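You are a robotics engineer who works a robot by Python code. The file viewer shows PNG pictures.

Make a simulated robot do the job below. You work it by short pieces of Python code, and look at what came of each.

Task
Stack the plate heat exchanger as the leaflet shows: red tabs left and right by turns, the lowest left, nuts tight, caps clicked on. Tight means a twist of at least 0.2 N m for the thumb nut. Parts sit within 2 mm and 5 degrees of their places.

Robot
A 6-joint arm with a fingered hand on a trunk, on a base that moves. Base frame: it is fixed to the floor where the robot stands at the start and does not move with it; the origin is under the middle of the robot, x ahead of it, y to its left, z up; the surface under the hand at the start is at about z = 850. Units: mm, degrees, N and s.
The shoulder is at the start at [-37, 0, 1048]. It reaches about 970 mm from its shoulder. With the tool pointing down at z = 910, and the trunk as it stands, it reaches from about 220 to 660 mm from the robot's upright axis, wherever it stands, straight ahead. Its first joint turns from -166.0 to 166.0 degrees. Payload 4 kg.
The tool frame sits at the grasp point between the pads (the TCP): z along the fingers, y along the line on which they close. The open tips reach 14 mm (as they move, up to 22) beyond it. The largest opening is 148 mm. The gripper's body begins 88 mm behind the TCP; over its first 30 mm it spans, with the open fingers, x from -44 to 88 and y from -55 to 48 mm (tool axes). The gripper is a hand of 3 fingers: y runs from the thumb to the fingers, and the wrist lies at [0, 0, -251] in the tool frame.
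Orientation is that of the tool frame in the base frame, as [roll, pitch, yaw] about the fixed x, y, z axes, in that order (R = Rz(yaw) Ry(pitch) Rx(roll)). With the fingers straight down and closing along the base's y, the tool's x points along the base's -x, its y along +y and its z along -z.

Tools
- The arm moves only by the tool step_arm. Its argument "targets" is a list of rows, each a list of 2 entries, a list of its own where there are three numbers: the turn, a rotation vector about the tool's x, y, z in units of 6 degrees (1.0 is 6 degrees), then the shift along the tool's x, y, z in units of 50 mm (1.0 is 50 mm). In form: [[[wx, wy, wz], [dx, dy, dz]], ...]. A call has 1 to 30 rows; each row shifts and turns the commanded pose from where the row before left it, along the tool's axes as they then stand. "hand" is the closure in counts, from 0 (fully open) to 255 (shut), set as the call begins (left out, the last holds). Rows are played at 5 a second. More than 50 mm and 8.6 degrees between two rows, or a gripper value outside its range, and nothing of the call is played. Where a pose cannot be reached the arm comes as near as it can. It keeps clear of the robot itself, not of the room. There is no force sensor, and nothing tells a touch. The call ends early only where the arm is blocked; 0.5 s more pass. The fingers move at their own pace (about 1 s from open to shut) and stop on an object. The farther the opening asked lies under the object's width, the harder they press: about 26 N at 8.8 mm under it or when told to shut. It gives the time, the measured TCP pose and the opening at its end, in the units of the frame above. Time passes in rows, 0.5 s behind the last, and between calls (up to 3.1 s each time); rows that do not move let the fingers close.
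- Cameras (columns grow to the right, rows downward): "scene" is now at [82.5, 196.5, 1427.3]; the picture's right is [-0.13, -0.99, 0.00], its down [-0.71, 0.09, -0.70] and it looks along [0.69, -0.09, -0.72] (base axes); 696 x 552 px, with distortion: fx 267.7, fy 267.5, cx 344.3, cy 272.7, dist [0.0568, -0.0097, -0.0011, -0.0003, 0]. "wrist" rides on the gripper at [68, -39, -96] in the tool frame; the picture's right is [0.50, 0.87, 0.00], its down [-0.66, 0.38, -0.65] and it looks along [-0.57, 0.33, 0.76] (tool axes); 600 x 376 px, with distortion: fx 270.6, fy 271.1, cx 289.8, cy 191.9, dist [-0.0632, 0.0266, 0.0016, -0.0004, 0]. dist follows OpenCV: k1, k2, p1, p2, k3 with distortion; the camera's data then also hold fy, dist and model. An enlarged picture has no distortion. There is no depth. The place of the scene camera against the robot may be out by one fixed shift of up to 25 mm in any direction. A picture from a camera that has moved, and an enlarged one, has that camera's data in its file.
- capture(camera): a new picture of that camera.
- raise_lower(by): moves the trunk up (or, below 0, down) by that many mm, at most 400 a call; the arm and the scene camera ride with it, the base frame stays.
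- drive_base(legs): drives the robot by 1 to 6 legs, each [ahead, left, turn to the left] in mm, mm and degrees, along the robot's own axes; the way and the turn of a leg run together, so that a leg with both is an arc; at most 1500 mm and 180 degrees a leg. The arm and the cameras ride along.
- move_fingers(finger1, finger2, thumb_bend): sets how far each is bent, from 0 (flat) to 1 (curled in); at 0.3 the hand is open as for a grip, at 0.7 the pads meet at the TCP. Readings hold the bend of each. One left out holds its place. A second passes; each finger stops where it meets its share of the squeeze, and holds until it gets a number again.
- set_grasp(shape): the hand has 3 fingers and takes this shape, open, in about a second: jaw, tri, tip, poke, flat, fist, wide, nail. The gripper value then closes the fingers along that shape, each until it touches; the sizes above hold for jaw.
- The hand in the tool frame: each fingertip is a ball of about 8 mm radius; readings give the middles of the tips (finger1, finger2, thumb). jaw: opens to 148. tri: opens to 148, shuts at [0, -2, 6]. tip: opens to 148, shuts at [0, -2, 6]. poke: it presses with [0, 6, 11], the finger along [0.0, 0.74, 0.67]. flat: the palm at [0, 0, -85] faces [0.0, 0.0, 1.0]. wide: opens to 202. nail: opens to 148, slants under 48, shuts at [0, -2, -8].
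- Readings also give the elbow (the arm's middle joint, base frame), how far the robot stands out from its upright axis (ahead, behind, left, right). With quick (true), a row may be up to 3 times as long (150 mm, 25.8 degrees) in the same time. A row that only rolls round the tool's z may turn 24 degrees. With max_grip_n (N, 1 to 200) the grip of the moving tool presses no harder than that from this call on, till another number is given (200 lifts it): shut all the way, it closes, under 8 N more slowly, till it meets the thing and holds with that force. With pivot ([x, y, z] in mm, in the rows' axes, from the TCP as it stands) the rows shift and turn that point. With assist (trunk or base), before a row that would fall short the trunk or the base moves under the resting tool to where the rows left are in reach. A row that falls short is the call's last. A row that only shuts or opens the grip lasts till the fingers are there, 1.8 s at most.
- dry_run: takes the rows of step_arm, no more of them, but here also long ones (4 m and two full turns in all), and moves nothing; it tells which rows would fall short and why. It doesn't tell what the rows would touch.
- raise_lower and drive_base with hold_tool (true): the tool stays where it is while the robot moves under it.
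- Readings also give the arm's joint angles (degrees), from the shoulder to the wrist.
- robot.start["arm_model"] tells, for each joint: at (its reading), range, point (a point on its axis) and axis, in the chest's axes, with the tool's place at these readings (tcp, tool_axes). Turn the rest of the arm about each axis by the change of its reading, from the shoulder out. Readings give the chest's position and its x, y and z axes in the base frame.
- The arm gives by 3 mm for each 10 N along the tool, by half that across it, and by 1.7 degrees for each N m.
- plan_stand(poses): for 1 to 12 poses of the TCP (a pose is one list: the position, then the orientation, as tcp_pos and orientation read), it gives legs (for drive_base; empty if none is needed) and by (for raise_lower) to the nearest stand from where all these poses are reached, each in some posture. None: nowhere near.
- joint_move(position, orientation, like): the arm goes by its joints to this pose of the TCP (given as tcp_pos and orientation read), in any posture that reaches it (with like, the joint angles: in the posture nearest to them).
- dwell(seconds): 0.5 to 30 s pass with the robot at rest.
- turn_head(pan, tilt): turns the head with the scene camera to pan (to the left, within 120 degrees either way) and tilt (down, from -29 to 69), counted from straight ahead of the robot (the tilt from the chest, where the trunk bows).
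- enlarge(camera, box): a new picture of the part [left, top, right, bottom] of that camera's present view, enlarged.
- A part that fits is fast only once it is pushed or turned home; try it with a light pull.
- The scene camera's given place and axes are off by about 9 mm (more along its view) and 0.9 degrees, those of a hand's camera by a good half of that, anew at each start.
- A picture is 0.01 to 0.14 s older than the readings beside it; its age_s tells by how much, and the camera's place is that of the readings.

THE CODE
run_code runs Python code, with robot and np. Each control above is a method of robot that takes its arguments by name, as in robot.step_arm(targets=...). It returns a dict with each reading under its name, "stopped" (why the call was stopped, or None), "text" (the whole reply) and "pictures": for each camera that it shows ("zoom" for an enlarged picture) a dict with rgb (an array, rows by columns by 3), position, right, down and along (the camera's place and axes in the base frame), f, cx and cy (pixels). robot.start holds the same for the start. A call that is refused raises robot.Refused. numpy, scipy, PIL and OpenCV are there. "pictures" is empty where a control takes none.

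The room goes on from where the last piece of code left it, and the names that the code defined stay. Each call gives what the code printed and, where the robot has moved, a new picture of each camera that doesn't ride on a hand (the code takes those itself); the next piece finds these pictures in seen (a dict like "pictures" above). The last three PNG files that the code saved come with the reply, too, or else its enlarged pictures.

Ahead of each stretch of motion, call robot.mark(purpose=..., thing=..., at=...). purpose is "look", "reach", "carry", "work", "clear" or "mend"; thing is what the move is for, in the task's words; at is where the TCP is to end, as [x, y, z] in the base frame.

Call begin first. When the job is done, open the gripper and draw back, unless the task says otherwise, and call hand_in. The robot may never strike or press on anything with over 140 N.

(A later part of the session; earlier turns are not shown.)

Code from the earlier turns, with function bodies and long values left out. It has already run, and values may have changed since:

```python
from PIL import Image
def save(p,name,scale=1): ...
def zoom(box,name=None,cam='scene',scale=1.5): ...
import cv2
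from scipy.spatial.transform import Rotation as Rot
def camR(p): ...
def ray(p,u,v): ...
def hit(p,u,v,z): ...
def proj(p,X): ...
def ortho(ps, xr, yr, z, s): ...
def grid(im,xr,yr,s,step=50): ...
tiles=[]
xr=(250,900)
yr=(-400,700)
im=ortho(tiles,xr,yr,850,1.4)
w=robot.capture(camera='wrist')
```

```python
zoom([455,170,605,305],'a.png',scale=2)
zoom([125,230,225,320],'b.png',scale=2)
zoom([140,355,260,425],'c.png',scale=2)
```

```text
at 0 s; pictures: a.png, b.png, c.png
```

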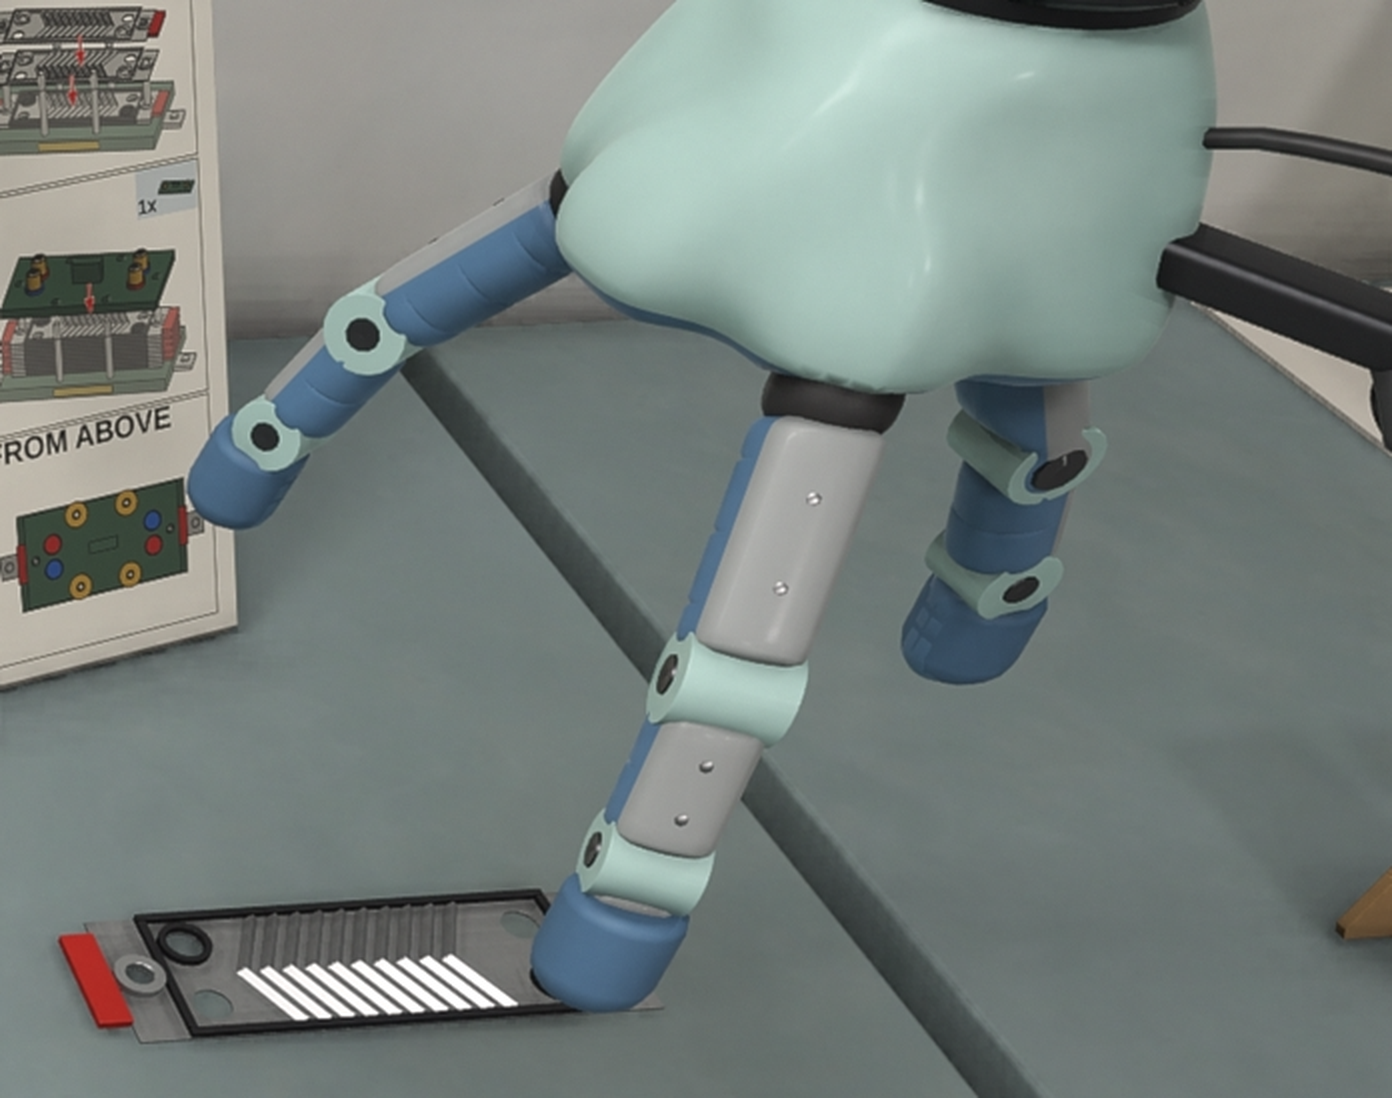

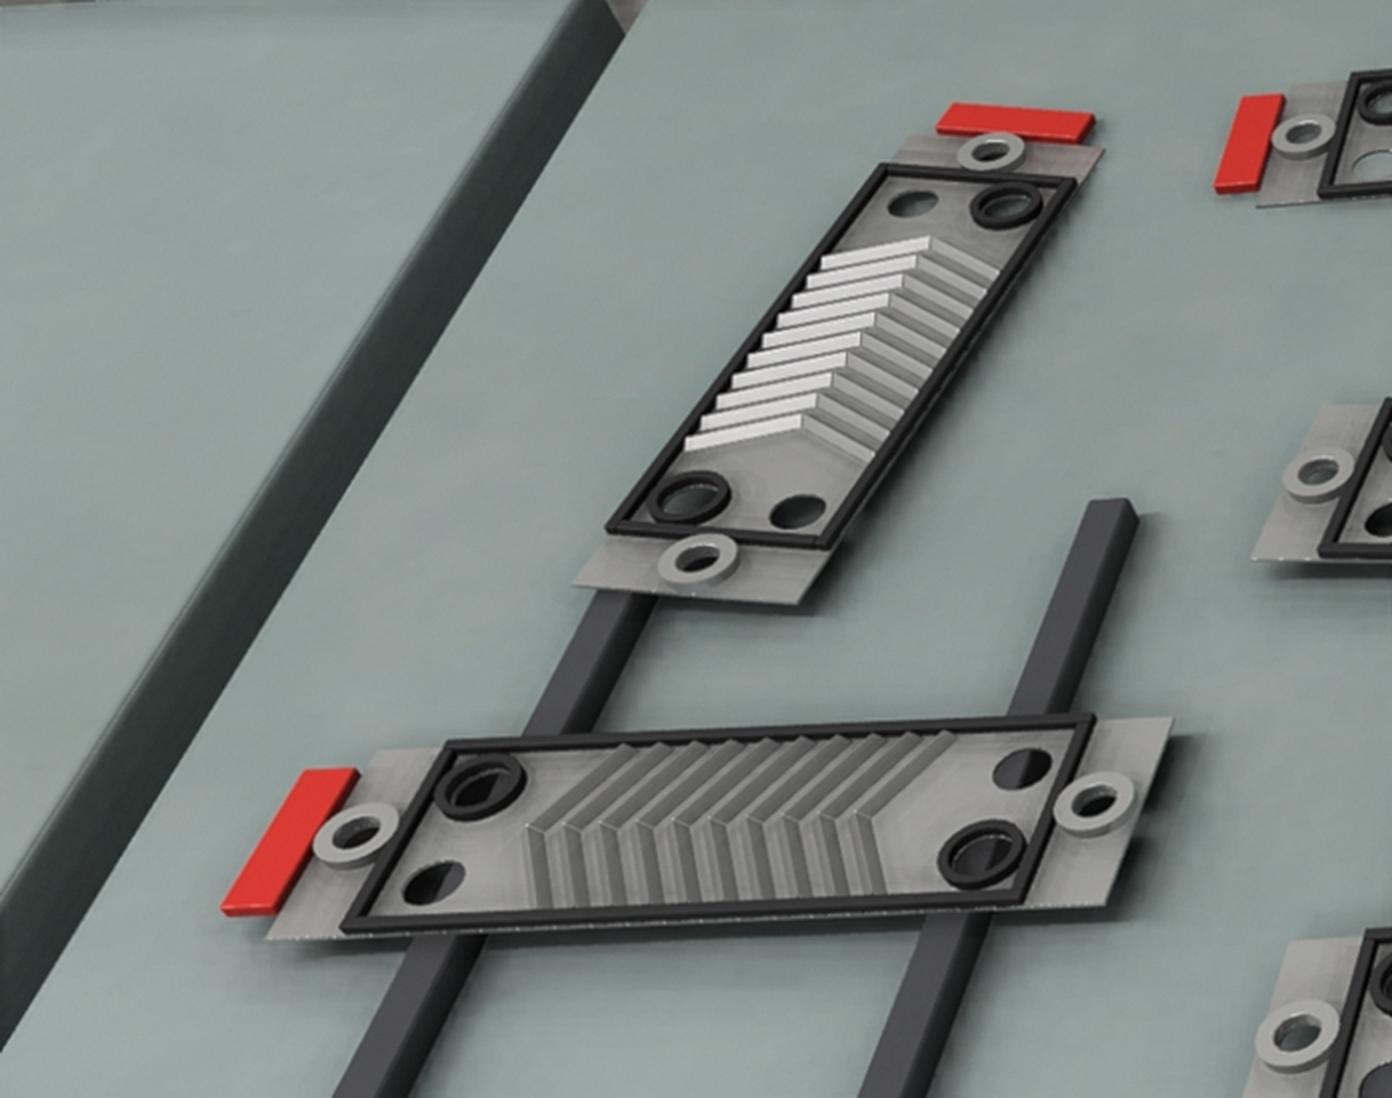

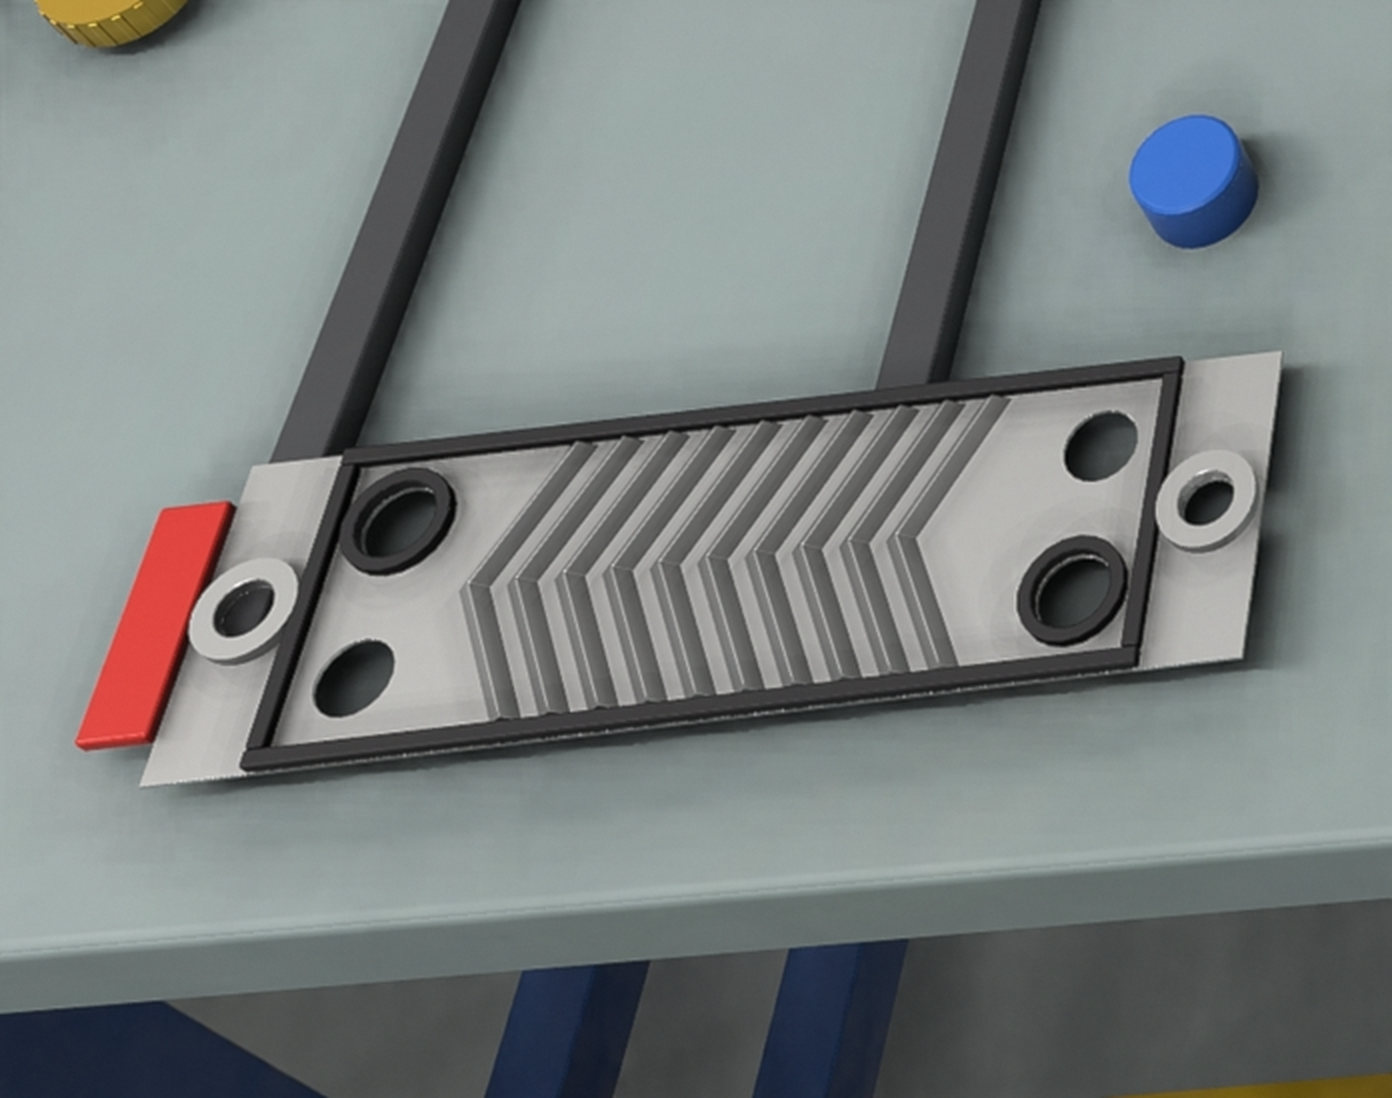

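```python
zb=zoom([305,290,420,375])
def H(p,u,v,z,s=2): return hit(p,(u+0.5)/s-0.5,(v+0.5)/s-0.5,z)
def height(p,base,top,zb0,s=2):
    B=H(p,*base,zb0,s); o,d=ray(p,(top[0]+.5)/s-.5,(top[1]+.5)/s-.5)
    t=np.dot(B[:2]-o[:2],d[:2])/np.dot(d[:2],d[:2]); T=o+t*d
    return B,T
print(height(zb,(181,887),(178,853),850),height(zb,(1226,809),(1228,779),850))
for b,t in [((266,614),(250,461)),((1085,556),(1116,402)),((511,432),(509,238)),((801,413),(820,218)),((543,772),(544,585)),((859,749),(884,562))]:
    print(height(zb,b,t,865))
for c in [(172,414),(1121,350),(1228,779),(178,853)]: print(H(zb,*c,865))
print('plate',[H(zb,*c,850.5) for c in [(312,60),(1079,14),(1126,194),(322,246)]],[H(zb,*c,854) for c in [(355,140),(1064,94)]])
def down(x,y,z,yaw): return [x,y,z,180,0,yaw]
for P in [(840,420),(770,595),(865,250),(710,220),(605,585),(532,-265),(305,-225),(340,458)]:
    r=robot.plan_stand(poses=[down(P[0],P[1],860,90),down(420,110,930,90)])
    print(P,r['text'])
```

```text
(array([372.22, 215.73, 850.  ]), array([372.24, 215.41, 863.42])) (array([362.73,  15.95, 850.  ]), array([363.49,  17.14, 860.62]))
(array([419.22, 195.14, 865.  ]), array([419.22, 195.6 , 918.6 ]))
(array([411.64,  32.88, 865.  ]), array([412.21,  34.04, 917.78]))
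(array([454.89, 141.97, 865.  ]), array([455.02, 142.83, 930.24]))
(array([451.93,  82.18, 865.  ]), array([452.23,  83.16, 930.22]))
(array([379.04, 146.12, 865.  ]), array([379.17, 146.9 , 931.16]))
(array([376.17,  86.09, 865.  ]), array([376.56,  87.16, 930.52]))
[468.05 210.52 865.  ]
[458.86  12.77 865.  ]
[361.32  18.53 865.  ]
[371.43 215.35 865.  ]
plate [array([571.47, 172.68, 850.5 ]), array([562.74,  -7.34, 850.5 ]), array([509.47,  -4.19, 850.5 ]), array([517.82, 175.39, 850.5 ])] [array([543.79, 165.36, 854.  ]), array([536.68,   3.45, 854.  ])]
(840, 420) legs: [[300.0, 375.0, 0.0]]
by: -100.0
(770, 595) legs: [[300.0, 375.0, 0.0]]
by: -100.0
(865, 250) legs: [[300.0, 225.0, 0.0]]
by: -100.0
(710, 220) legs: [[225.0, 75.0, 0.0]]
by: -100.0
(605, 585) legs: [[150.0, 300.0, 0.0]]
by: 0.0
(532, -265) legs: [[75.0, 0.0, 0.0]]
by: 0.0
(305, -225) legs: []
by: 0.0
(340, 458) legs: []
by: 100.0
at 0 s; pictures: scene, 033_zoom.png
```

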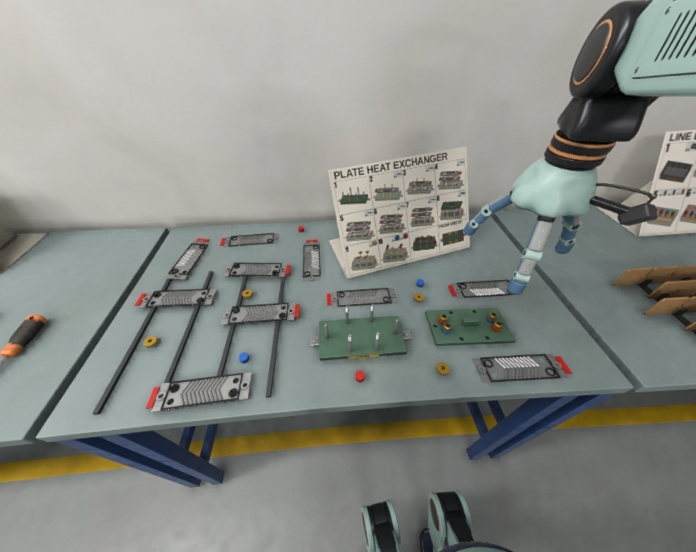

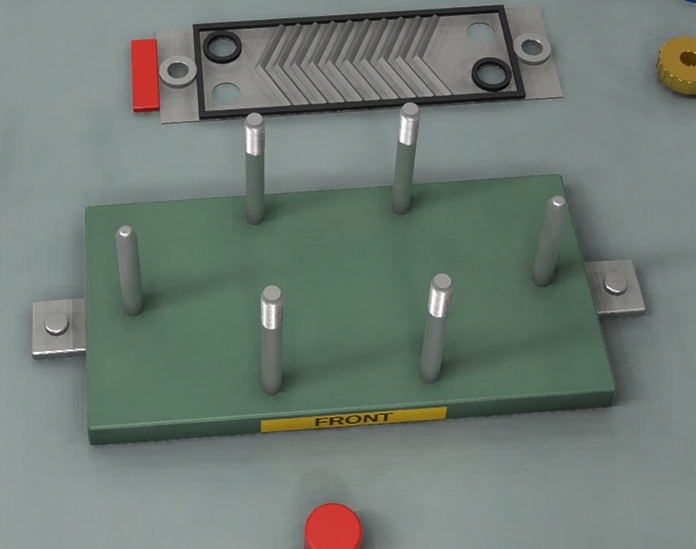

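```python
def Rof(o): return Rot.from_euler('xyz',o,degrees=True).as_matrix()
def Rdown(yaw,tx=0,ty=0): return Rof([180,0,yaw])@Rot.from_rotvec([tx,ty,0],degrees=True).as_matrix()
def eul(R): return Rot.from_matrix(R).as_euler('xyz',degrees=True)
def row_between(p0,R0,p1,R1):
    w=Rot.from_matrix(R0.T@R1).as_rotvec(degrees=True)/6
    d=R0.T@(np.asarray(p1,float)-p0)/50
    return [w.tolist(),d.tolist()]
S={'p':np.array(robot.start['tcp_pos'],float),'R':Rof(robot.start['orientation'])}
def dry(p,R):
    return robot.dry_run(targets=[row_between(S['p'],S['R'],p,R)])['text']
for P in [(543,82,865),(532,-265,865),(305,-225,865),(640,200,865),(680,100,865),(710,220,865),(750,0,865),(800,0,865),(340,458,870),(522,365,870)]:
    print(P,dry(P,Rdown(90)),'\n')
```

```text
(543, 82, 865) every row is in reach
fingertips at the last pose, as now bent (base frame): [[584.0, 153.0, 859.0], [584.0, 11.0, 859.0], [461.0, 82.0, 859.0]] 

(532, -265, 865) every row is in reach
fingertips at the last pose, as now bent (base frame): [[573.0, -194.0, 859.0], [573.0, -336.0, 859.0], [450.0, -265.0, 859.0]] 

(305, -225, 865) every row is in reach
fingertips at the last pose, as now bent (base frame): [[346.0, -154.0, 859.0], [346.0, -296.0, 859.0], [223.0, -225.0, 859.0]] 

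(640, 200, 865) every row is in reach
fingertips at the last pose, as now bent (base frame): [[681.0, 271.0, 859.0], [681.0, 129.0, 859.0], [558.0, 200.0, 859.0]] 

(680, 100, 865) would fall short: row 1 (row 1: the arm is stretched; short by 5.0 mm and 1.0 degrees; the last pose is in reach with the trunk moved by 50.0 mm; with assist the robot looks for a place from which the rows are in reach)
fingertips at the last pose, as now bent (base frame): [[721.0, 171.0, 859.0], [721.0, 29.0, 859.0], [598.0, 100.0, 859.0]] 

(710, 220, 865) would fall short: row 1 (row 1: the arm is stretched; short by 83.0 mm and 13.0 degrees; no clear posture reaches the last pose from here; it does with the base 200.0 mm ahead and 0.0 to the left; it does with the tool turned by [21.0, -21.0, 0.0] degrees about the base axes; with assist the robot looks for a place from which the rows are in reach)
fingertips at the last pose, as now bent (base frame): [[751.0, 291.0, 859.0], [751.0, 149.0, 859.0], [628.0, 220.0, 859.0]] 

(750, 0, 865) would fall short: row 1 (row 1: the arm is stretched; short by 92.0 mm and 17.0 degrees; no clear posture reaches the last pose from here; it does with the base 200.0 mm ahead and 0.0 to the left; it does with the tool turned by [0.0, -30.0, 0.0] degrees about the base axes; with assist the robot looks for a place from which the rows are in reach)
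fingertips at the last pose, as now bent (base frame): [[791.0, 71.0, 859.0], [791.0, -71.0, 859.0], [668.0, 0.0, 859.0]] 

(800, 0, 865) would fall short: row 1 (row 1: the arm is stretched; short by 154.0 mm and 27.0 degrees; no clear posture reaches the last pose from here; it does with the base 200.0 mm ahead and 0.0 to the left; with assist the robot looks for a place from which the rows are in reach)
fingertips at the last pose, as now bent (base frame): [[841.0, 71.0, 859.0], [841.0, -71.0, 859.0], [718.0, 0.0, 859.0]] 

(340, 458, 870) every row is in reach
fingertips at the last pose, as now bent (base frame): [[381.0, 529.0, 864.0], [381.0, 387.0, 864.0], [258.0, 458.0, 864.0]] 

(522, 365, 870) every row is in reach
fingertips at the last pose, as now bent (base frame): [[563.0, 436.0, 864.0], [563.0, 294.0, 864.0], [440.0, 365.0, 864.0]]
at 0 s; pictures: scene
```

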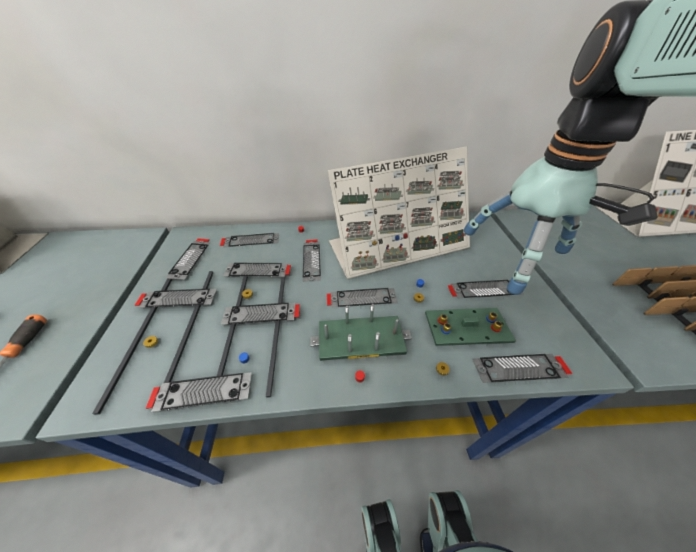

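```python
import time, pickle
def pano(cam,k=3,box=None):
    """stitched pinhole picture (k times enlarged) of a box of the camera's view"""
    c=robot.capture(camera=cam); p0=c['pictures'][cam]; h,w=p0['rgb'].shape[:2]
    if box is None: box=[0,0,w,h]
    box=[max(0,box[0]),max(0,box[1]),min(w,box[2]),min(h,box[3])]
    tw,th=w/k,h/k
    nx=max(1,int(np.ceil((box[2]-box[0]-tw)/(tw*0.85)-1e-6))+1); ny=max(1,int(np.ceil((box[3]-box[1]-th)/(th*0.85)-1e-6))+1)
    ls=np.linspace(box[0],box[2]-tw,nx) if nx>1 else [np.clip((box[0]+box[2]-tw)/2,0,w-tw)]
    ts=np.linspace(box[1],box[3]-th,ny) if ny>1 else [np.clip((box[1]+box[3]-th)/2,0,h-th)]
    T=[zoom([float(l),float(t),float(l+tw),float(t+th)],cam=cam) for t in ts for l in ls]
    f=p0['f']*k
    x0=min(-q['cx']/q['f'] for q in T); x1=max((q['rgb'].shape[1]-1-q['cx'])/q['f'] for q in T)
    y0=min(-q['cy']/q['f'] for q in T); y1=max((q['rgb'].shape[0]-1-q['cy'])/q['f'] for q in T)
    W,Hh=int((x1-x0)*f),int((y1-y0)*f); cx,cy=-x0*f,-y0*f
    acc=np.zeros((Hh,W,3),np.float32); ws=np.zeros((Hh,W),np.float32)
    for q in T:
        s=f/q['f']; M=np.array([[s,0,cx-s*q['cx']],[0,s,cy-s*q['cy']]])
        hh,ww=q['rgb'].shape[:2]
        wt=np.minimum.outer(np.minimum(np.arange(hh),np.arange(hh)[::-1]),np.minimum(np.arange(ww),np.arange(ww)[::-1])).astype(np.float32)
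        wt=cv2.warpAffine(np.minimum(wt,30),M,(W,Hh)); acc+=cv2.warpAffine(q['rgb'].astype(np.float32),M,(W,Hh),flags=cv2.INTER_CUBIC,borderMode=cv2.BORDER_REPLICATE)*wt[...,None]; ws+=wt
    out=dict(T[0]); out.update(rgb=np.clip(acc/np.maximum(ws,1e-3)[...,None],0,255).astype(np.uint8),f=f,cx=cx,cy=cy,cam=cam,raw=p0,nt=len(T))
    return out
t=time.time()
W0=pano('wrist',4); print(time.time()-t,W0['rgb'].shape,W0['nt']); W0['tcp']=(S['p'].copy(),S['R'].copy())
print({k:v for k,v in W0['raw'].items() if k!='rgb'})
np.set_printoptions(precision=4); print(camR(W0),W0['position'],S['R'].T@(W0['position']-S['p']),S['R'].T@camR(W0)); np.set_printoptions(precision=2)
save(W0,'a.png',0.65)
S0=pano('scene',6,[80,215,590,425]); print(time.time()-t,S0['rgb'].shape,S0['nt'])
```

```text
19.784875869750977 (1561, 2494, 3) 25
{'position': array([ 308.1, -169.6, 1221.3]), 'right': array([-0.5 ,  0.86, -0.  ]), 'down': array([0.65, 0.38, 0.65]), 'along': array([ 0.57,  0.33, -0.76]), 'f': 270.6, 'cx': 289.8, 'cy': 191.9, 'fy': 271.1, 'dist': array([-0.06,  0.03,  0.  , -0.  ,  0.  ]), 'model': 'radial', 'age_s': 0.103}
[[-0.5017  0.6545  0.5656]
 [ 0.865   0.38    0.3275]
 [-0.0006  0.6535 -0.7569]] [ 308.1 -169.6 1221.3] [ 66.2 -40.9 -95.8] [[ 0.5017 -0.6545 -0.5656]
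 [ 0.865   0.38    0.3275]
 [ 0.0006 -0.6535  0.7569]]
34.80115056037903 (1247, 2977, 3) 15
at 0 s; pictures: a.png
```

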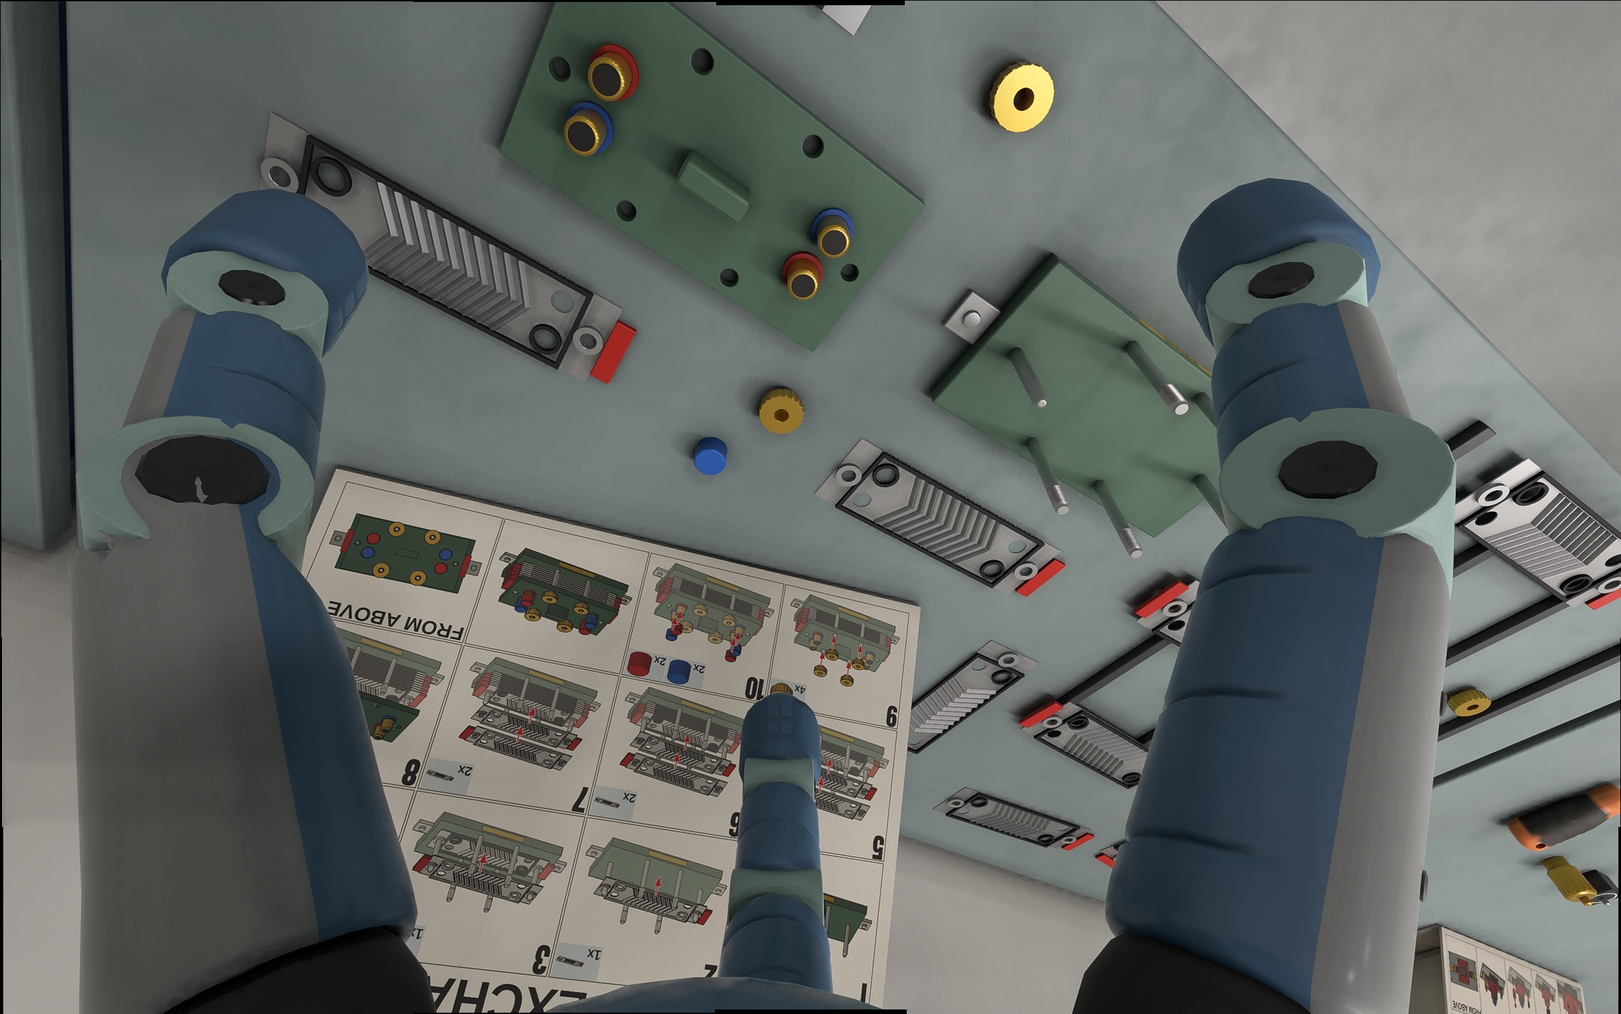

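```python
from scipy.spatial.transform import Slerp
LOG=[]
def show(r,keys=('time_s','tcp_pos','orientation','gripper_width','bend','fingertips','joint angles','robot x, y, heading','stopped')):
    print(' | '.join(f"{k}: {r.get(k)}" for k in keys))
def upd(r):
    S['r']=r; S['mp']=np.array(r['tcp_pos'],float); S['mR']=Rof(r['orientation']); S['tips']=np.array(r['fingertips'],float)
    LOG.append(dict(cp=S['p'].copy(),cR=S['R'].copy(),**{k:v for k,v in r.items() if k not in('pictures','text')}))
    return r
def plan(wps,v=42,w=8.0,rnd=25,ease=2.0,vend=None):
    """wps: [(p,R),...] from the commanded pose; rounded corners, eased ends. returns poses"""
    P=[S['p']]+[np.array(a[0],float) for a in wps]; Rs=[S['R']]+[a[1] for a in wps]
    pts=[];rv=[];cost=[]
    for i in range(len(P)-1):
        L=np.linalg.norm(P[i+1]-P[i]); rot=Rot.from_matrix(Rs[i].T@Rs[i+1]).as_rotvec(); A=np.degrees(np.linalg.norm(rot))
        vi=wps[i][2] if len(wps[i])>2 else v
        T=max(L/vi,A/w,1e-3); n=max(2,int(np.ceil(T*40)))
        for s in np.arange(n)/n:
            pts.append(P[i]+(P[i+1]-P[i])*s); rv.append(Rs[i]@Rot.from_rotvec(rot*s).as_matrix())
    pts.append(P[-1]); rv.append(Rs[-1])
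    pts=np.array(pts); rv=np.array(rv)
    k=max(1,int(ease*40)); ker=np.ones(k)/k           # moving average: eases ends, rounds corners
    pad=lambda a:np.concatenate([np.repeat(a[:1],k-1,0),a,np.repeat(a[-1:],k-1,0)])
    sm=lambda a:np.apply_along_axis(lambda c:np.convolve(c,ker,'valid'),0,pad(a))
    ps=sm(pts); rs=sm(rv.reshape(-1,9)).reshape(-1,3,3)
    n=max(1,int(np.ceil((len(ps)-1)/40))); idx=np.round(np.arange(1,n+1)*(len(ps)-1)/n).astype(int)
    out=[]
    for i in idx:
        U,_,Vt=np.linalg.svd(rs[i]); out.append((ps[i],U@Vt))
    out[-1]=(P[-1],Rs[-1]); return out
def rows_of(poses):
    p,R=S['p'],S['R']; rows=[]
    for q,Q in poses: rows.append(row_between(p,R,q,Q)); p,R=q,Q
    return rows
def play(poses,quiet=False,**kw):
    for i in range(0,len(poses),30):
        ch=poses[i:i+30]
        r=robot.step_arm(targets=rows_of(ch),**kw); kw={k:v for k,v in kw.items() if k not in('hand',)}
        S['p'],S['R']=np.array(ch[-1][0],float),ch[-1][1]; upd(r)
        if r['stopped'] or 'short' in r['text']:
            print('!!',r['text']); break
    if not quiet:
        show(r); print('   err',S['mp']-S['p'],Rot.from_matrix(S['R'].T@S['mR']).as_rotvec(degrees=True))
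    return r
def go(wps,v=42,w=8.0,ease=2.0,quiet=False,**kw): return play(plan(wps,v,w,ease=ease),quiet,**kw)
def wpano(k=3,box=None):
    p=pano('wrist',k,box); p['tcp']=(S['mp'].copy(),S['mR'].copy()); p['cmd']=(S['p'].copy(),S['R'].copy()); p['tips']=S['tips'].copy(); return p
robot.mark(purpose='reach',thing='first plate (tab left)',at=[334,451,876])
r=go([((358,170,1040),Rdown(125))],hand=30)
print(r['text'])
W1=wpano(4); save(W1,'a.png',0.65)
np.set_printoptions(precision=4); print(S['mR'].T@(W1['position']-S['mp']),S['mR'].T@camR(W1),S['R'].T@(W1['position']-S['p'])); np.set_printoptions(precision=2)
```

```text
time_s: 2.5 | tcp_pos: [357.4, 171.1, 1039.1] | orientation: [179.8, 0.2, 125.0] | gripper_width: 129.0 | bend: [0.35, 0.35, 0.35] | fingertips: [[62.5, 36.7, 6.2], [-64.1, 36.7, 6.1], [-0.7, -73.6, 5.7]] | joint angles: [-26.6, 0.6, 0.0, 106.5, -5.3, 63.5, -6.5] | robot x, y, heading: [-1.9, 1.9, 0.2] | stopped: None
   err [-0.6  1.1 -0.9] [-0.2 -0.2 -0. ]
time_s: 2.5
tcp_pos: [357.4, 171.1, 1039.1]
orientation: [179.8, 0.2, 125.0]
gripper_width: 129.0
shape: jaw
bend: [0.35, 0.35, 0.35]
fingertips: [[62.5, 36.7, 6.2], [-64.1, 36.7, 6.1], [-0.7, -73.6, 5.7]]
joint angles: [-26.6, 0.6, 0.0, 106.5, -5.3, 63.5, -6.5]
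elbow: [70.1, 21.4, 1409.5]
joints allow a turn about the tool's z of: [180.0, -160.0]
trunk travel left (down, up): [-199.0, 117.0]
robot x, y, heading: [-1.9, 1.9, 0.2]
stands out: [439.0, 309.0, 344.0, 260.0]
chest position: [-65.6, 0.2, 1053.2]
chest axes: [[0.9838, 0.0, -0.1791], [0.0, 1.0, 0.0], [0.1791, 0.0, 0.9838]]
head pan, tilt: [-7.3, 45.7]
[ 67.4151 -39.7586 -95.5753] [[ 0.5006 -0.6558 -0.565 ]
 [ 0.8656  0.3794  0.3267]
 [ 0.0001 -0.6527  0.7576]] [ 68.9931 -39.9525 -94.3   ]
at 2 s; pictures: scene, a.png
```

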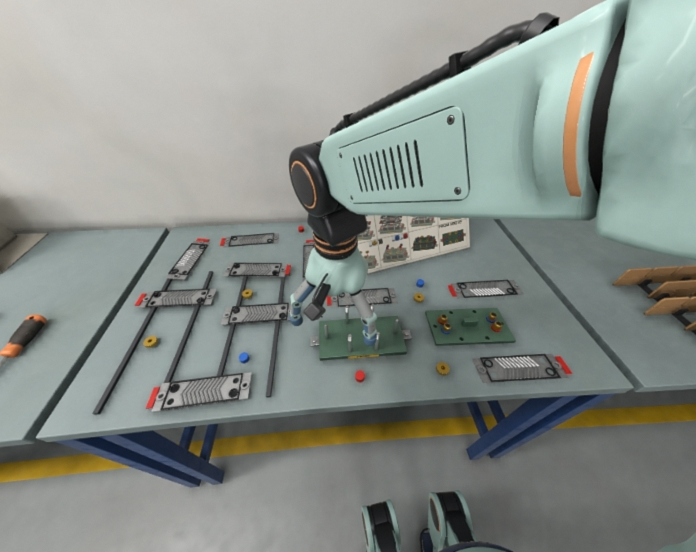

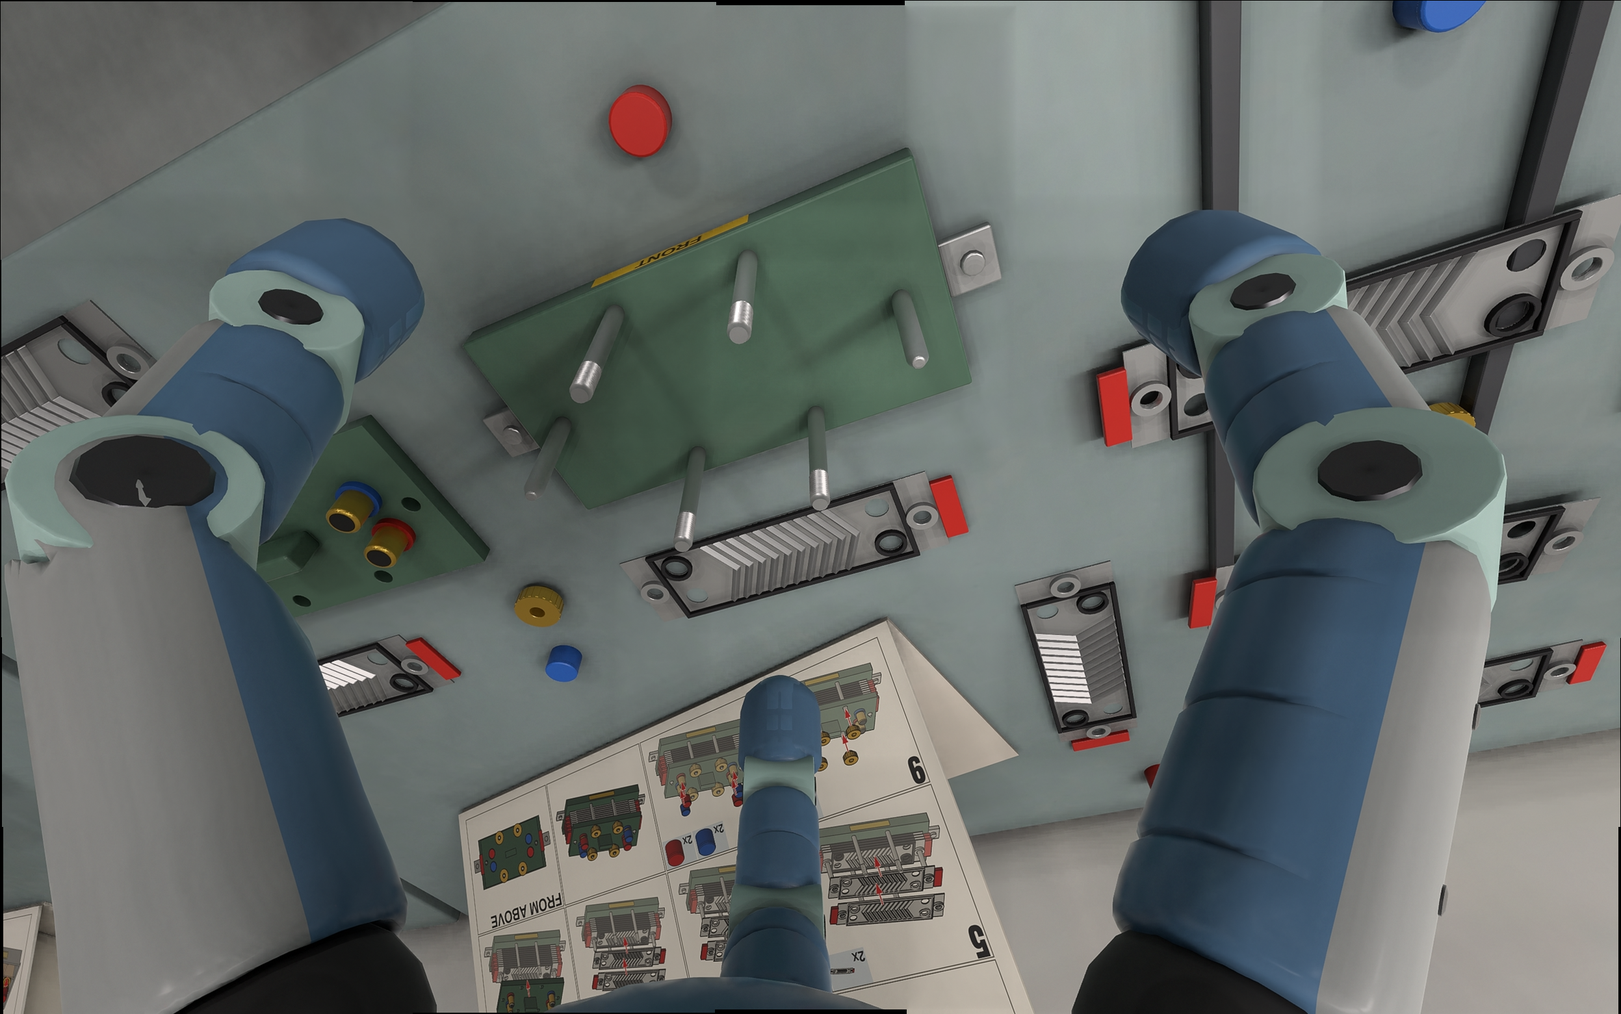

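```python
from scipy.optimize import least_squares, minimize
from scipy import ndimage as ndi
def patch(p,C,half,s=12,R=np.eye(3)):
    n=int(half*s); g=np.arange(-n,n+1)/s
    A,B=np.meshgrid(g,g,indexing='ij')   # rows: local x, cols: local y
    X=np.asarray(C,float)+A[...,None]*R[:,0]+B[...,None]*R[:,1]
    uv=proj(p,X).astype(np.float32)
    return cv2.remap(p['rgb'],uv[...,0],uv[...,1],cv2.INTER_CUBIC),n
def circle(p,C,r,search=1.5,rtol=0.12,s=12,R=np.eye(3),sig=0.18,pol=0):
    im,n=patch(p,C,r*1.3+search+1,s,R)
    f=np.sqrt(im.astype(np.float32)+8)
    gx=np.stack([ndi.gaussian_filter(f[...,c],sig*s,order=(1,0)) for c in range(3)],-1)
    gy=np.stack([ndi.gaussian_filter(f[...,c],sig*s,order=(0,1)) for c in range(3)],-1)
    th=np.linspace(0,2*np.pi,90,endpoint=False); c,sn=np.cos(th),np.sin(th)
    def score(a,b,rr):
        a=np.asarray(a)[...,None];b=np.asarray(b)[...,None];rr=np.asarray(rr)[...,None]
        I=n+(a+rr*c)*s;J=n+(b+rr*sn)*s
        g=np.stack([ndi.map_coordinates(gx[...,k],[I,J],order=1)*c+ndi.map_coordinates(gy[...,k],[I,J],order=1)*sn for k in range(3)],-1)
        if pol: return np.sqrt(np.maximum(pol*g.sum(-1),0)).mean(-1)
        return np.sqrt(np.linalg.norm(g,axis=-1)).mean(-1)
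    st=max(0.15,search/12); g=np.arange(-search,search+1e-6,st); rs=r*np.linspace(1-rtol,1+rtol,7 if rtol>0 else 1)
    A,B,RR=np.meshgrid(g,g,rs,indexing='ij'); sc=score(A,B,RR); i=np.unravel_index(sc.argmax(),sc.shape)
    x=np.array([A[i],B[i],RR[i]])
    res=minimize(lambda x:-score(np.array([x[0]]),np.array([x[1]]),np.array([x[2] if rtol>0 else r]))[0],x,method='Nelder-Mead',options=dict(initial_simplex=x+np.vstack([np.zeros(3),np.eye(3)*0.1]),xatol=0.01,fatol=1e-5))
    a,b,rr=res.x
    if rtol==0: rr=r
    X=np.asarray(C,float)+a*R[:,0]+b*R[:,1]
    vis=im.copy()
    for t in th[::4]: cv2.circle(vis,(int(round(n+(b+rr*np.sin(t))*s)),int(round(n+(a+rr*np.cos(t))*s))),1,(0,255,0),-1)
    return proj(p,X),X,rr,cv2.resize(vis[::-1,::-1],(130,130),interpolation=cv2.INTER_AREA),-res.fun
def montage(ims,labels,name,cols=11):
    h,w=ims[0].shape[:2]; rows=(len(ims)+cols-1)//cols; M=np.zeros((rows*h,min(cols,len(ims))*w,3),np.uint8)
    for i,(a,l) in enumerate(zip(ims,labels)):
        a=np.ascontiguousarray(a); cv2.putText(a,l,(2,11),0,0.4,(255,255,0),1); M[i//cols*h:(i//cols+1)*h,i%cols*w:(i%cols+1)*w]=a
    Image.fromarray(M).save(name)
FE={'pinL':(916,2.1),'pinR':(916,2.1),'stFL':(928,3.1),'stFR':(928,3.1),'stNL':(928,3.1),'stNR':(928,3.1),'lugL':(858,4.5),'lugR':(858,4.5),
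 'e1L':(854,9),'e1R':(854,9),'e2L':(854,9),'nzLF':(880,5.7),'nzLN':(880,5.7),'nzRF':(880,5.7),'nzRN':(880,5.7),'capB1':(866,10),'capR1':(866,10),'nut1':(862,4),'nut2':(862,4),'e3N':(854,9),'e3F':(854,9),'e4R':(862,9),'e4L':(862,9),'e5L':(854,9),'e6L':(854,9)}
pk0={'pinR':(1042,403),'stFL':(1136,553),'stFR':(1063,510),'stNR':(1182,408),'lugR':(973,319),'e1L':(1026,572),'e1R':(849,475),'e2L':(589,341),'nzLF':(802,285),'nzLN':(834,242),'nzRF':(583,135),'nzRN':(608,79),'capB1':(711,459),'nut1':(781,415),'nut2':(1024,98),'e3N':(1009,660),'e4R':(1175,608)}
pk1={'pinL':(919,362),'pinR':(532,493),'stFL':(820,503),'stFR':(683,546),'stNL':(739,336),'stNR':(581,395),'lugL':(972,263),'lugR':(512,436),'e1L':(922,517),'e1R':(655,594),'e2L':(414,666),'nzLF':(379,557),'nzLN':(343,521),'capB1':(562,670),'capR1':(639,122),'nut1':(537,612),'e3N':(1065,587),'e3F':(1099,732),'e4R':(1150,398),'e4L':(1587,267),'e5L':(124,360),'e6L':(1562,670)}
OBS={}; ims=[];lb=[]
for nm,p,pk in (('W0',W0,pk0),('W1',W1,pk1)):
    for k,(u,v) in pk.items():
        z,r_=FE[k]; C=hit(p,(u+.5)/0.65-.5,(v+.5)/0.65-.5,z); uv,X,rr,vis,sc=circle(p,C,r_,search=1.2)
        OBS[(nm,k)]=uv; ims.append(vis); lb.append(f'{nm} {k} {rr:.1f}')
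# scene: start from ortho picks (z=850 plane)
pkS={'pinL':(707,610),'pinR':(963,621),'stFL':(793,540),'stFR':(889,544),'stNL':(785,662),'stNR':(882,666),'lugL':(663,666),'lugR':(981,679),'e1L':(749,494),'e1R':(977,504),'e2L':(1235,511),'nzLF':(1135,627),'nzLN':(1132,665),'nzRF':(1313,639),'nzRN':(1311,677),'capB1':(1106,451),'capR1':(797,802),'nut1':(1074,526),'nut2':(1056,810),'e3N':(666,375),'e3F':(676,149),'e4R':(584,531),'e4L':(355,520),'e5L':(1171,827),'e6L':(283,85)}
for k,(c,r_) in pkS.items():
    uv=proj(S0,[900-r_/1.4,700-c/1.4,850]); C=hit(S0,*uv,FE[k][0]); uv,X,rr,vis,sc=circle(S0,C,FE[k][1],search=1.3)
    OBS[('S0',k)]=uv; ims.append(vis); lb.append(f'S0 {k} {rr:.1f}')
montage(ims,lb,'a.png')
```

```text
at 2 s; pictures: a.png
```

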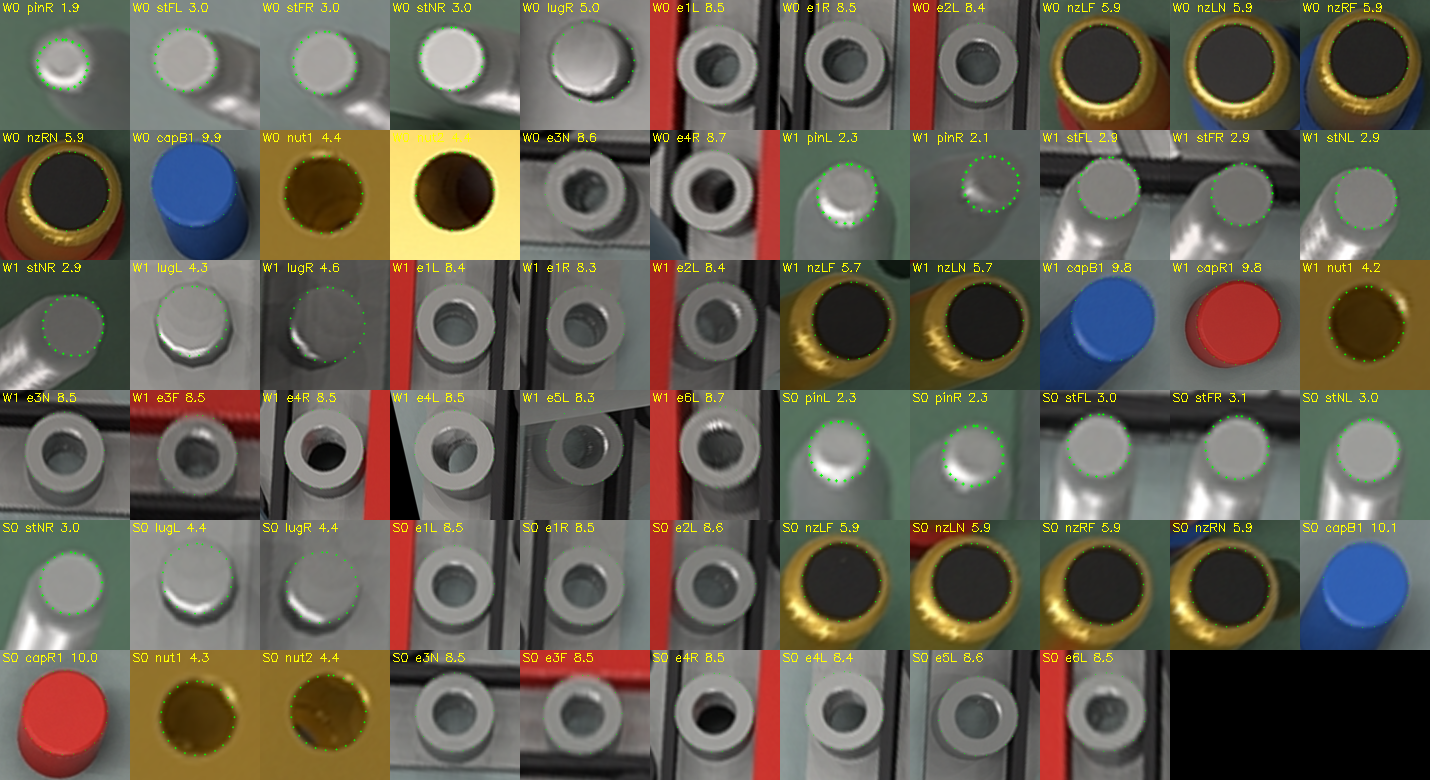

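```python
VIEWS={'W0':W0,'W1':W1,'S0':S0}
def corr(p,d):
    """camera with mount error d (camera axes: 3 mm, 3 deg) applied"""
    R=camR(p); U,_,Vt=np.linalg.svd(R); R=U@Vt
    q=dict(p); q['position']=np.array(p['position'])+R@d[:3]; R2=R@Rot.from_rotvec(d[3:6],degrees=True).as_matrix()
    q['right'],q['down'],q['along']=R2[:,0],R2[:,1],R2[:,2]; return q
def BA(OBS,flat=(),sp=0.3,sr=0.05,verbose=True,dists=()):
    names=sorted({k for _,k in OBS if sum(1 for v,kk in OBS if kk==k)>1}); vs=sorted({v for v,_ in OBS})
    X0=[]
    for k in names:
        v=[v for v,kk in OBS if kk==k][0]; X0.append(hit(VIEWS[v],*OBS[(v,k)],FE[k][0]))
    def unpack(x): return x[:6],x[6:12],x[12:12+6*len(vs)].reshape(-1,6),dict(zip(names,x[12+6*len(vs):].reshape(-1,3)))
    def cams(x):
        dw,ds,dv,_=unpack(x); return {v:corr(corr(VIEWS[v],dw if v[0]=='W' else ds),dv[i]) for i,v in enumerate(vs)}
    keys=[(v,k) for v,k in OBS if k in names]
    def res(x):
        dw,ds,dv,P=unpack(x); C=cams(x); r=[]
        for v,k in keys: r.append((proj(C[v],P[k])-OBS[(v,k)])/(1.5 if k[:3] in('pin','lug') else 0.5))
        r+=[dw[:3]/4,dw[3:]/0.5,ds[:3]/12,ds[3:]/0.8,(dv[:,:3]/sp).ravel(),(dv[:,3:]/sr).ravel()]
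        for grp in flat:
            z=np.array([P[k][2] for k in grp if k in P]); r.append((z-z.mean())/0.1)
        return np.concatenate(r)
    x0=np.concatenate([np.zeros(12+6*len(vs)),np.ravel(X0)]); s=least_squares(res,x0,loss='soft_l1',f_scale=2)
    dw,ds,dv,P=unpack(s.x); cov=np.linalg.inv(s.jac.T@s.jac); sd=np.sqrt(np.diag(cov))
    if verbose:
        print('wrist',dw,'+-',sd[:6]); print('scene',ds,'+-',sd[6:12]); print(dict(zip(vs,dv)))
        rr=s.fun[:2*len(keys)].reshape(-1,2); print('rms',np.sqrt((rr**2).mean()),[(keys[i],rr[i].round(1)) for i in np.argsort(-np.abs(rr).max(1))[:4]])
        for k in names: print(k,P[k],end='; ')
        print()
    return dw,ds,P,cams(s.x)
FLAT=[['e1L','e1R','e2L','e3N','e3F','e5L','e6L'],['stFL','stFR','stNL','stNR'],['nzLF','nzLN','nzRF','nzRN'],['nut1','nut2'],['capB1','capR1'],['e4L','e4R']]
DW,DS,PTS,CAMS=BA(OBS,FLAT)
```

```text
wrist [ 1.08 -1.76 -2.    0.25 -0.46 -0.23] +- [2.47 3.3  3.39 0.07 0.23 0.27]
scene [ 7.76 12.38 -6.61  0.24 -0.64  0.3 ] +- [3.67 3.31 4.65 0.09 0.25 0.25]
{'S0': array([ 0.  ,  0.01, -0.  ,  0.  , -0.  ,  0.  ]), 'W0': array([-0.02, -0.08,  0.08,  0.05, -0.02,  0.16]), 'W1': array([ 0.03,  0.07, -0.09, -0.05,  0.02, -0.18])}
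rms 0.2023049732718704 [(('W0', 'stNR'), array([-0.2,  0.7])), (('S0', 'lugR'), array([0.6, 0. ])), (('W0', 'lugR'), array([-0. ,  0.6])), (('W0', 'e2L'), array([ 0.1, -0.5]))]
capB1 [558.02 -82.33 857.23]; capR1 [312.35 133.17 857.22]; e1L [536.82 167.25 847.5 ]; e1R [528.72   4.74 847.49]; e2L [ 522.97 -178.27  847.5 ]; e3F [786.02 220.94 847.5 ]; e3N [623.4  227.01 847.5 ]; e4L [513.27 446.37 856.59]; e4R [504.4  283.98 856.58]; e5L [ 297.78 -133.74  847.48]; e6L [835.9  504.39 847.5 ]; lugL [413.14 227.83 849.55]; lugR [401.6    2.48 850.38]; nut1 [504.86 -60.16 857.31]; nut2 [306.28 -48.12 857.29]; nzLF [424.1  -93.46 873.58]; nzLN [398.05 -91.5  873.58]; nzRF [ 415.05 -213.72  873.58]; nzRN [ 388.98 -211.75  873.58]; pinL [411.12 196.63 911.51]; pinR [402.93  34.29 911.53]; stFL [446.67 143.53 923.97]; stFR [443.74  83.3  923.97]; stNL [370.47 147.27 923.97]; stNR [367.49  87.06 923.96];
at 2 s; pictures: none, as the robot has not moved
```

```python
SC=CAMS['S0']
# (tab eyelet, other eyelet) ortho picks, height over table of the eyelet tops
PL={'A':((225,782),(454,785),13,13),'B':((749,494),(977,504),4,4),'C':((1235,511),(1463,521),4,4),'D':((1403,838),(1171,827),4,4),'E':((584,531),(355,520),13,13),
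    'F':((548,307),(321,276),13,13),'G':((49,403),(276,420),13,13),'H':((676,149),(666,375),4,4),'I':((283,85),(508,83),4,4),'J':((166,80),(120,293),4,13)}
ZT=843.5; PLATES={}; ims=[];lb=[]
for k,(a,b,ha,hb) in PL.items():
    E=[]
    for (c,r_),h in ((a,ha),(b,hb)):
        uv=proj(S0,[900-r_/1.4,700-c/1.4,850]); C=hit(SC,*uv,ZT+h); uv,X,rr,vis,sc=circle(SC,C,8.5,search=1.5,rtol=0); E.append(X); ims.append(vis); lb.append(k)
        if k=='A': nm='eAL' if (c,r_)==a else 'eAR'; FE[nm]=(856,8.5); OBS[('S0',nm)]=uv
    PLATES[k]=np.array(E); d=E[0]-E[1]; print(k,(E[0]+E[1])/2,round(np.linalg.norm(d),1),round(np.degrees(np.arctan2(d[1],d[0])),1))
montage(ims,lb,'b.png',10)
uv=proj(S0,[900-692/1.4,700-437/1.4,850]); uv,X,rr,vis,sc=circle(SC,hit(SC,*uv,857.2),10,search=2); print('capB2',X,rr); FE['capB2']=(857,10); OBS[('S0','capB2')]=uv
c=PLATES['A'].mean(0)
r=go([((c[0],c[1],935),Rdown(89.3))])
W2=wpano(4); save(W2,'a.png',0.65); VIEWS['W2']=W2
print(S['mR'].T@(W2['position']-S['mp']),S['R'].T@(W2['position']-S['p']))
```

```text
A [325.31 456.72 856.5 ] 162.6 89.4
B [532.73  86.01 847.5 ] 162.7 87.2
C [ 519.5  -258.89  847.5 ] 161.4 87.6
D [ 293.69 -215.01  847.5 ] 162.7 -92.8
E [508.83 365.16 856.5 ] 162.6 -93.1
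F [674.86 391.33 856.5 ] 162.5 -98.3
G [590.89 584.52 856.5 ] 162.6 85.6
H [704.72 224.   847.5 ] 162.6 -2.1
I [835.42 423.04 847.5 ] 162.6 89.7
J [757.79 602.53 852.  ] 165.8 -9.1
capB2 [389.35 387.53 857.2 ] 10.145486673925767
time_s: 4.9 | tcp_pos: [325.2, 455.7, 933.2] | orientation: [-179.9, 0.0, 89.6] | gripper_width: 129.0 | bend: [0.35, 0.35, 0.35] | fingertips: [[62.5, 36.7, 6.2], [-64.1, 36.7, 6.1], [-0.7, -73.6, 5.7]] | joint angles: [-53.9, 32.0, 0.0, 80.7, -9.3, 61.6, 58.4] | robot x, y, heading: [-1.9, 1.9, 0.2] | stopped: None
   err [-0.11 -1.02 -1.8 ] [ 0.1 -0.  -0.3]
[ 66.84 -37.94 -96.43] [ 65.62 -38.21 -94.7 ]
at 5 s; pictures: scene, b.png, a.png
```

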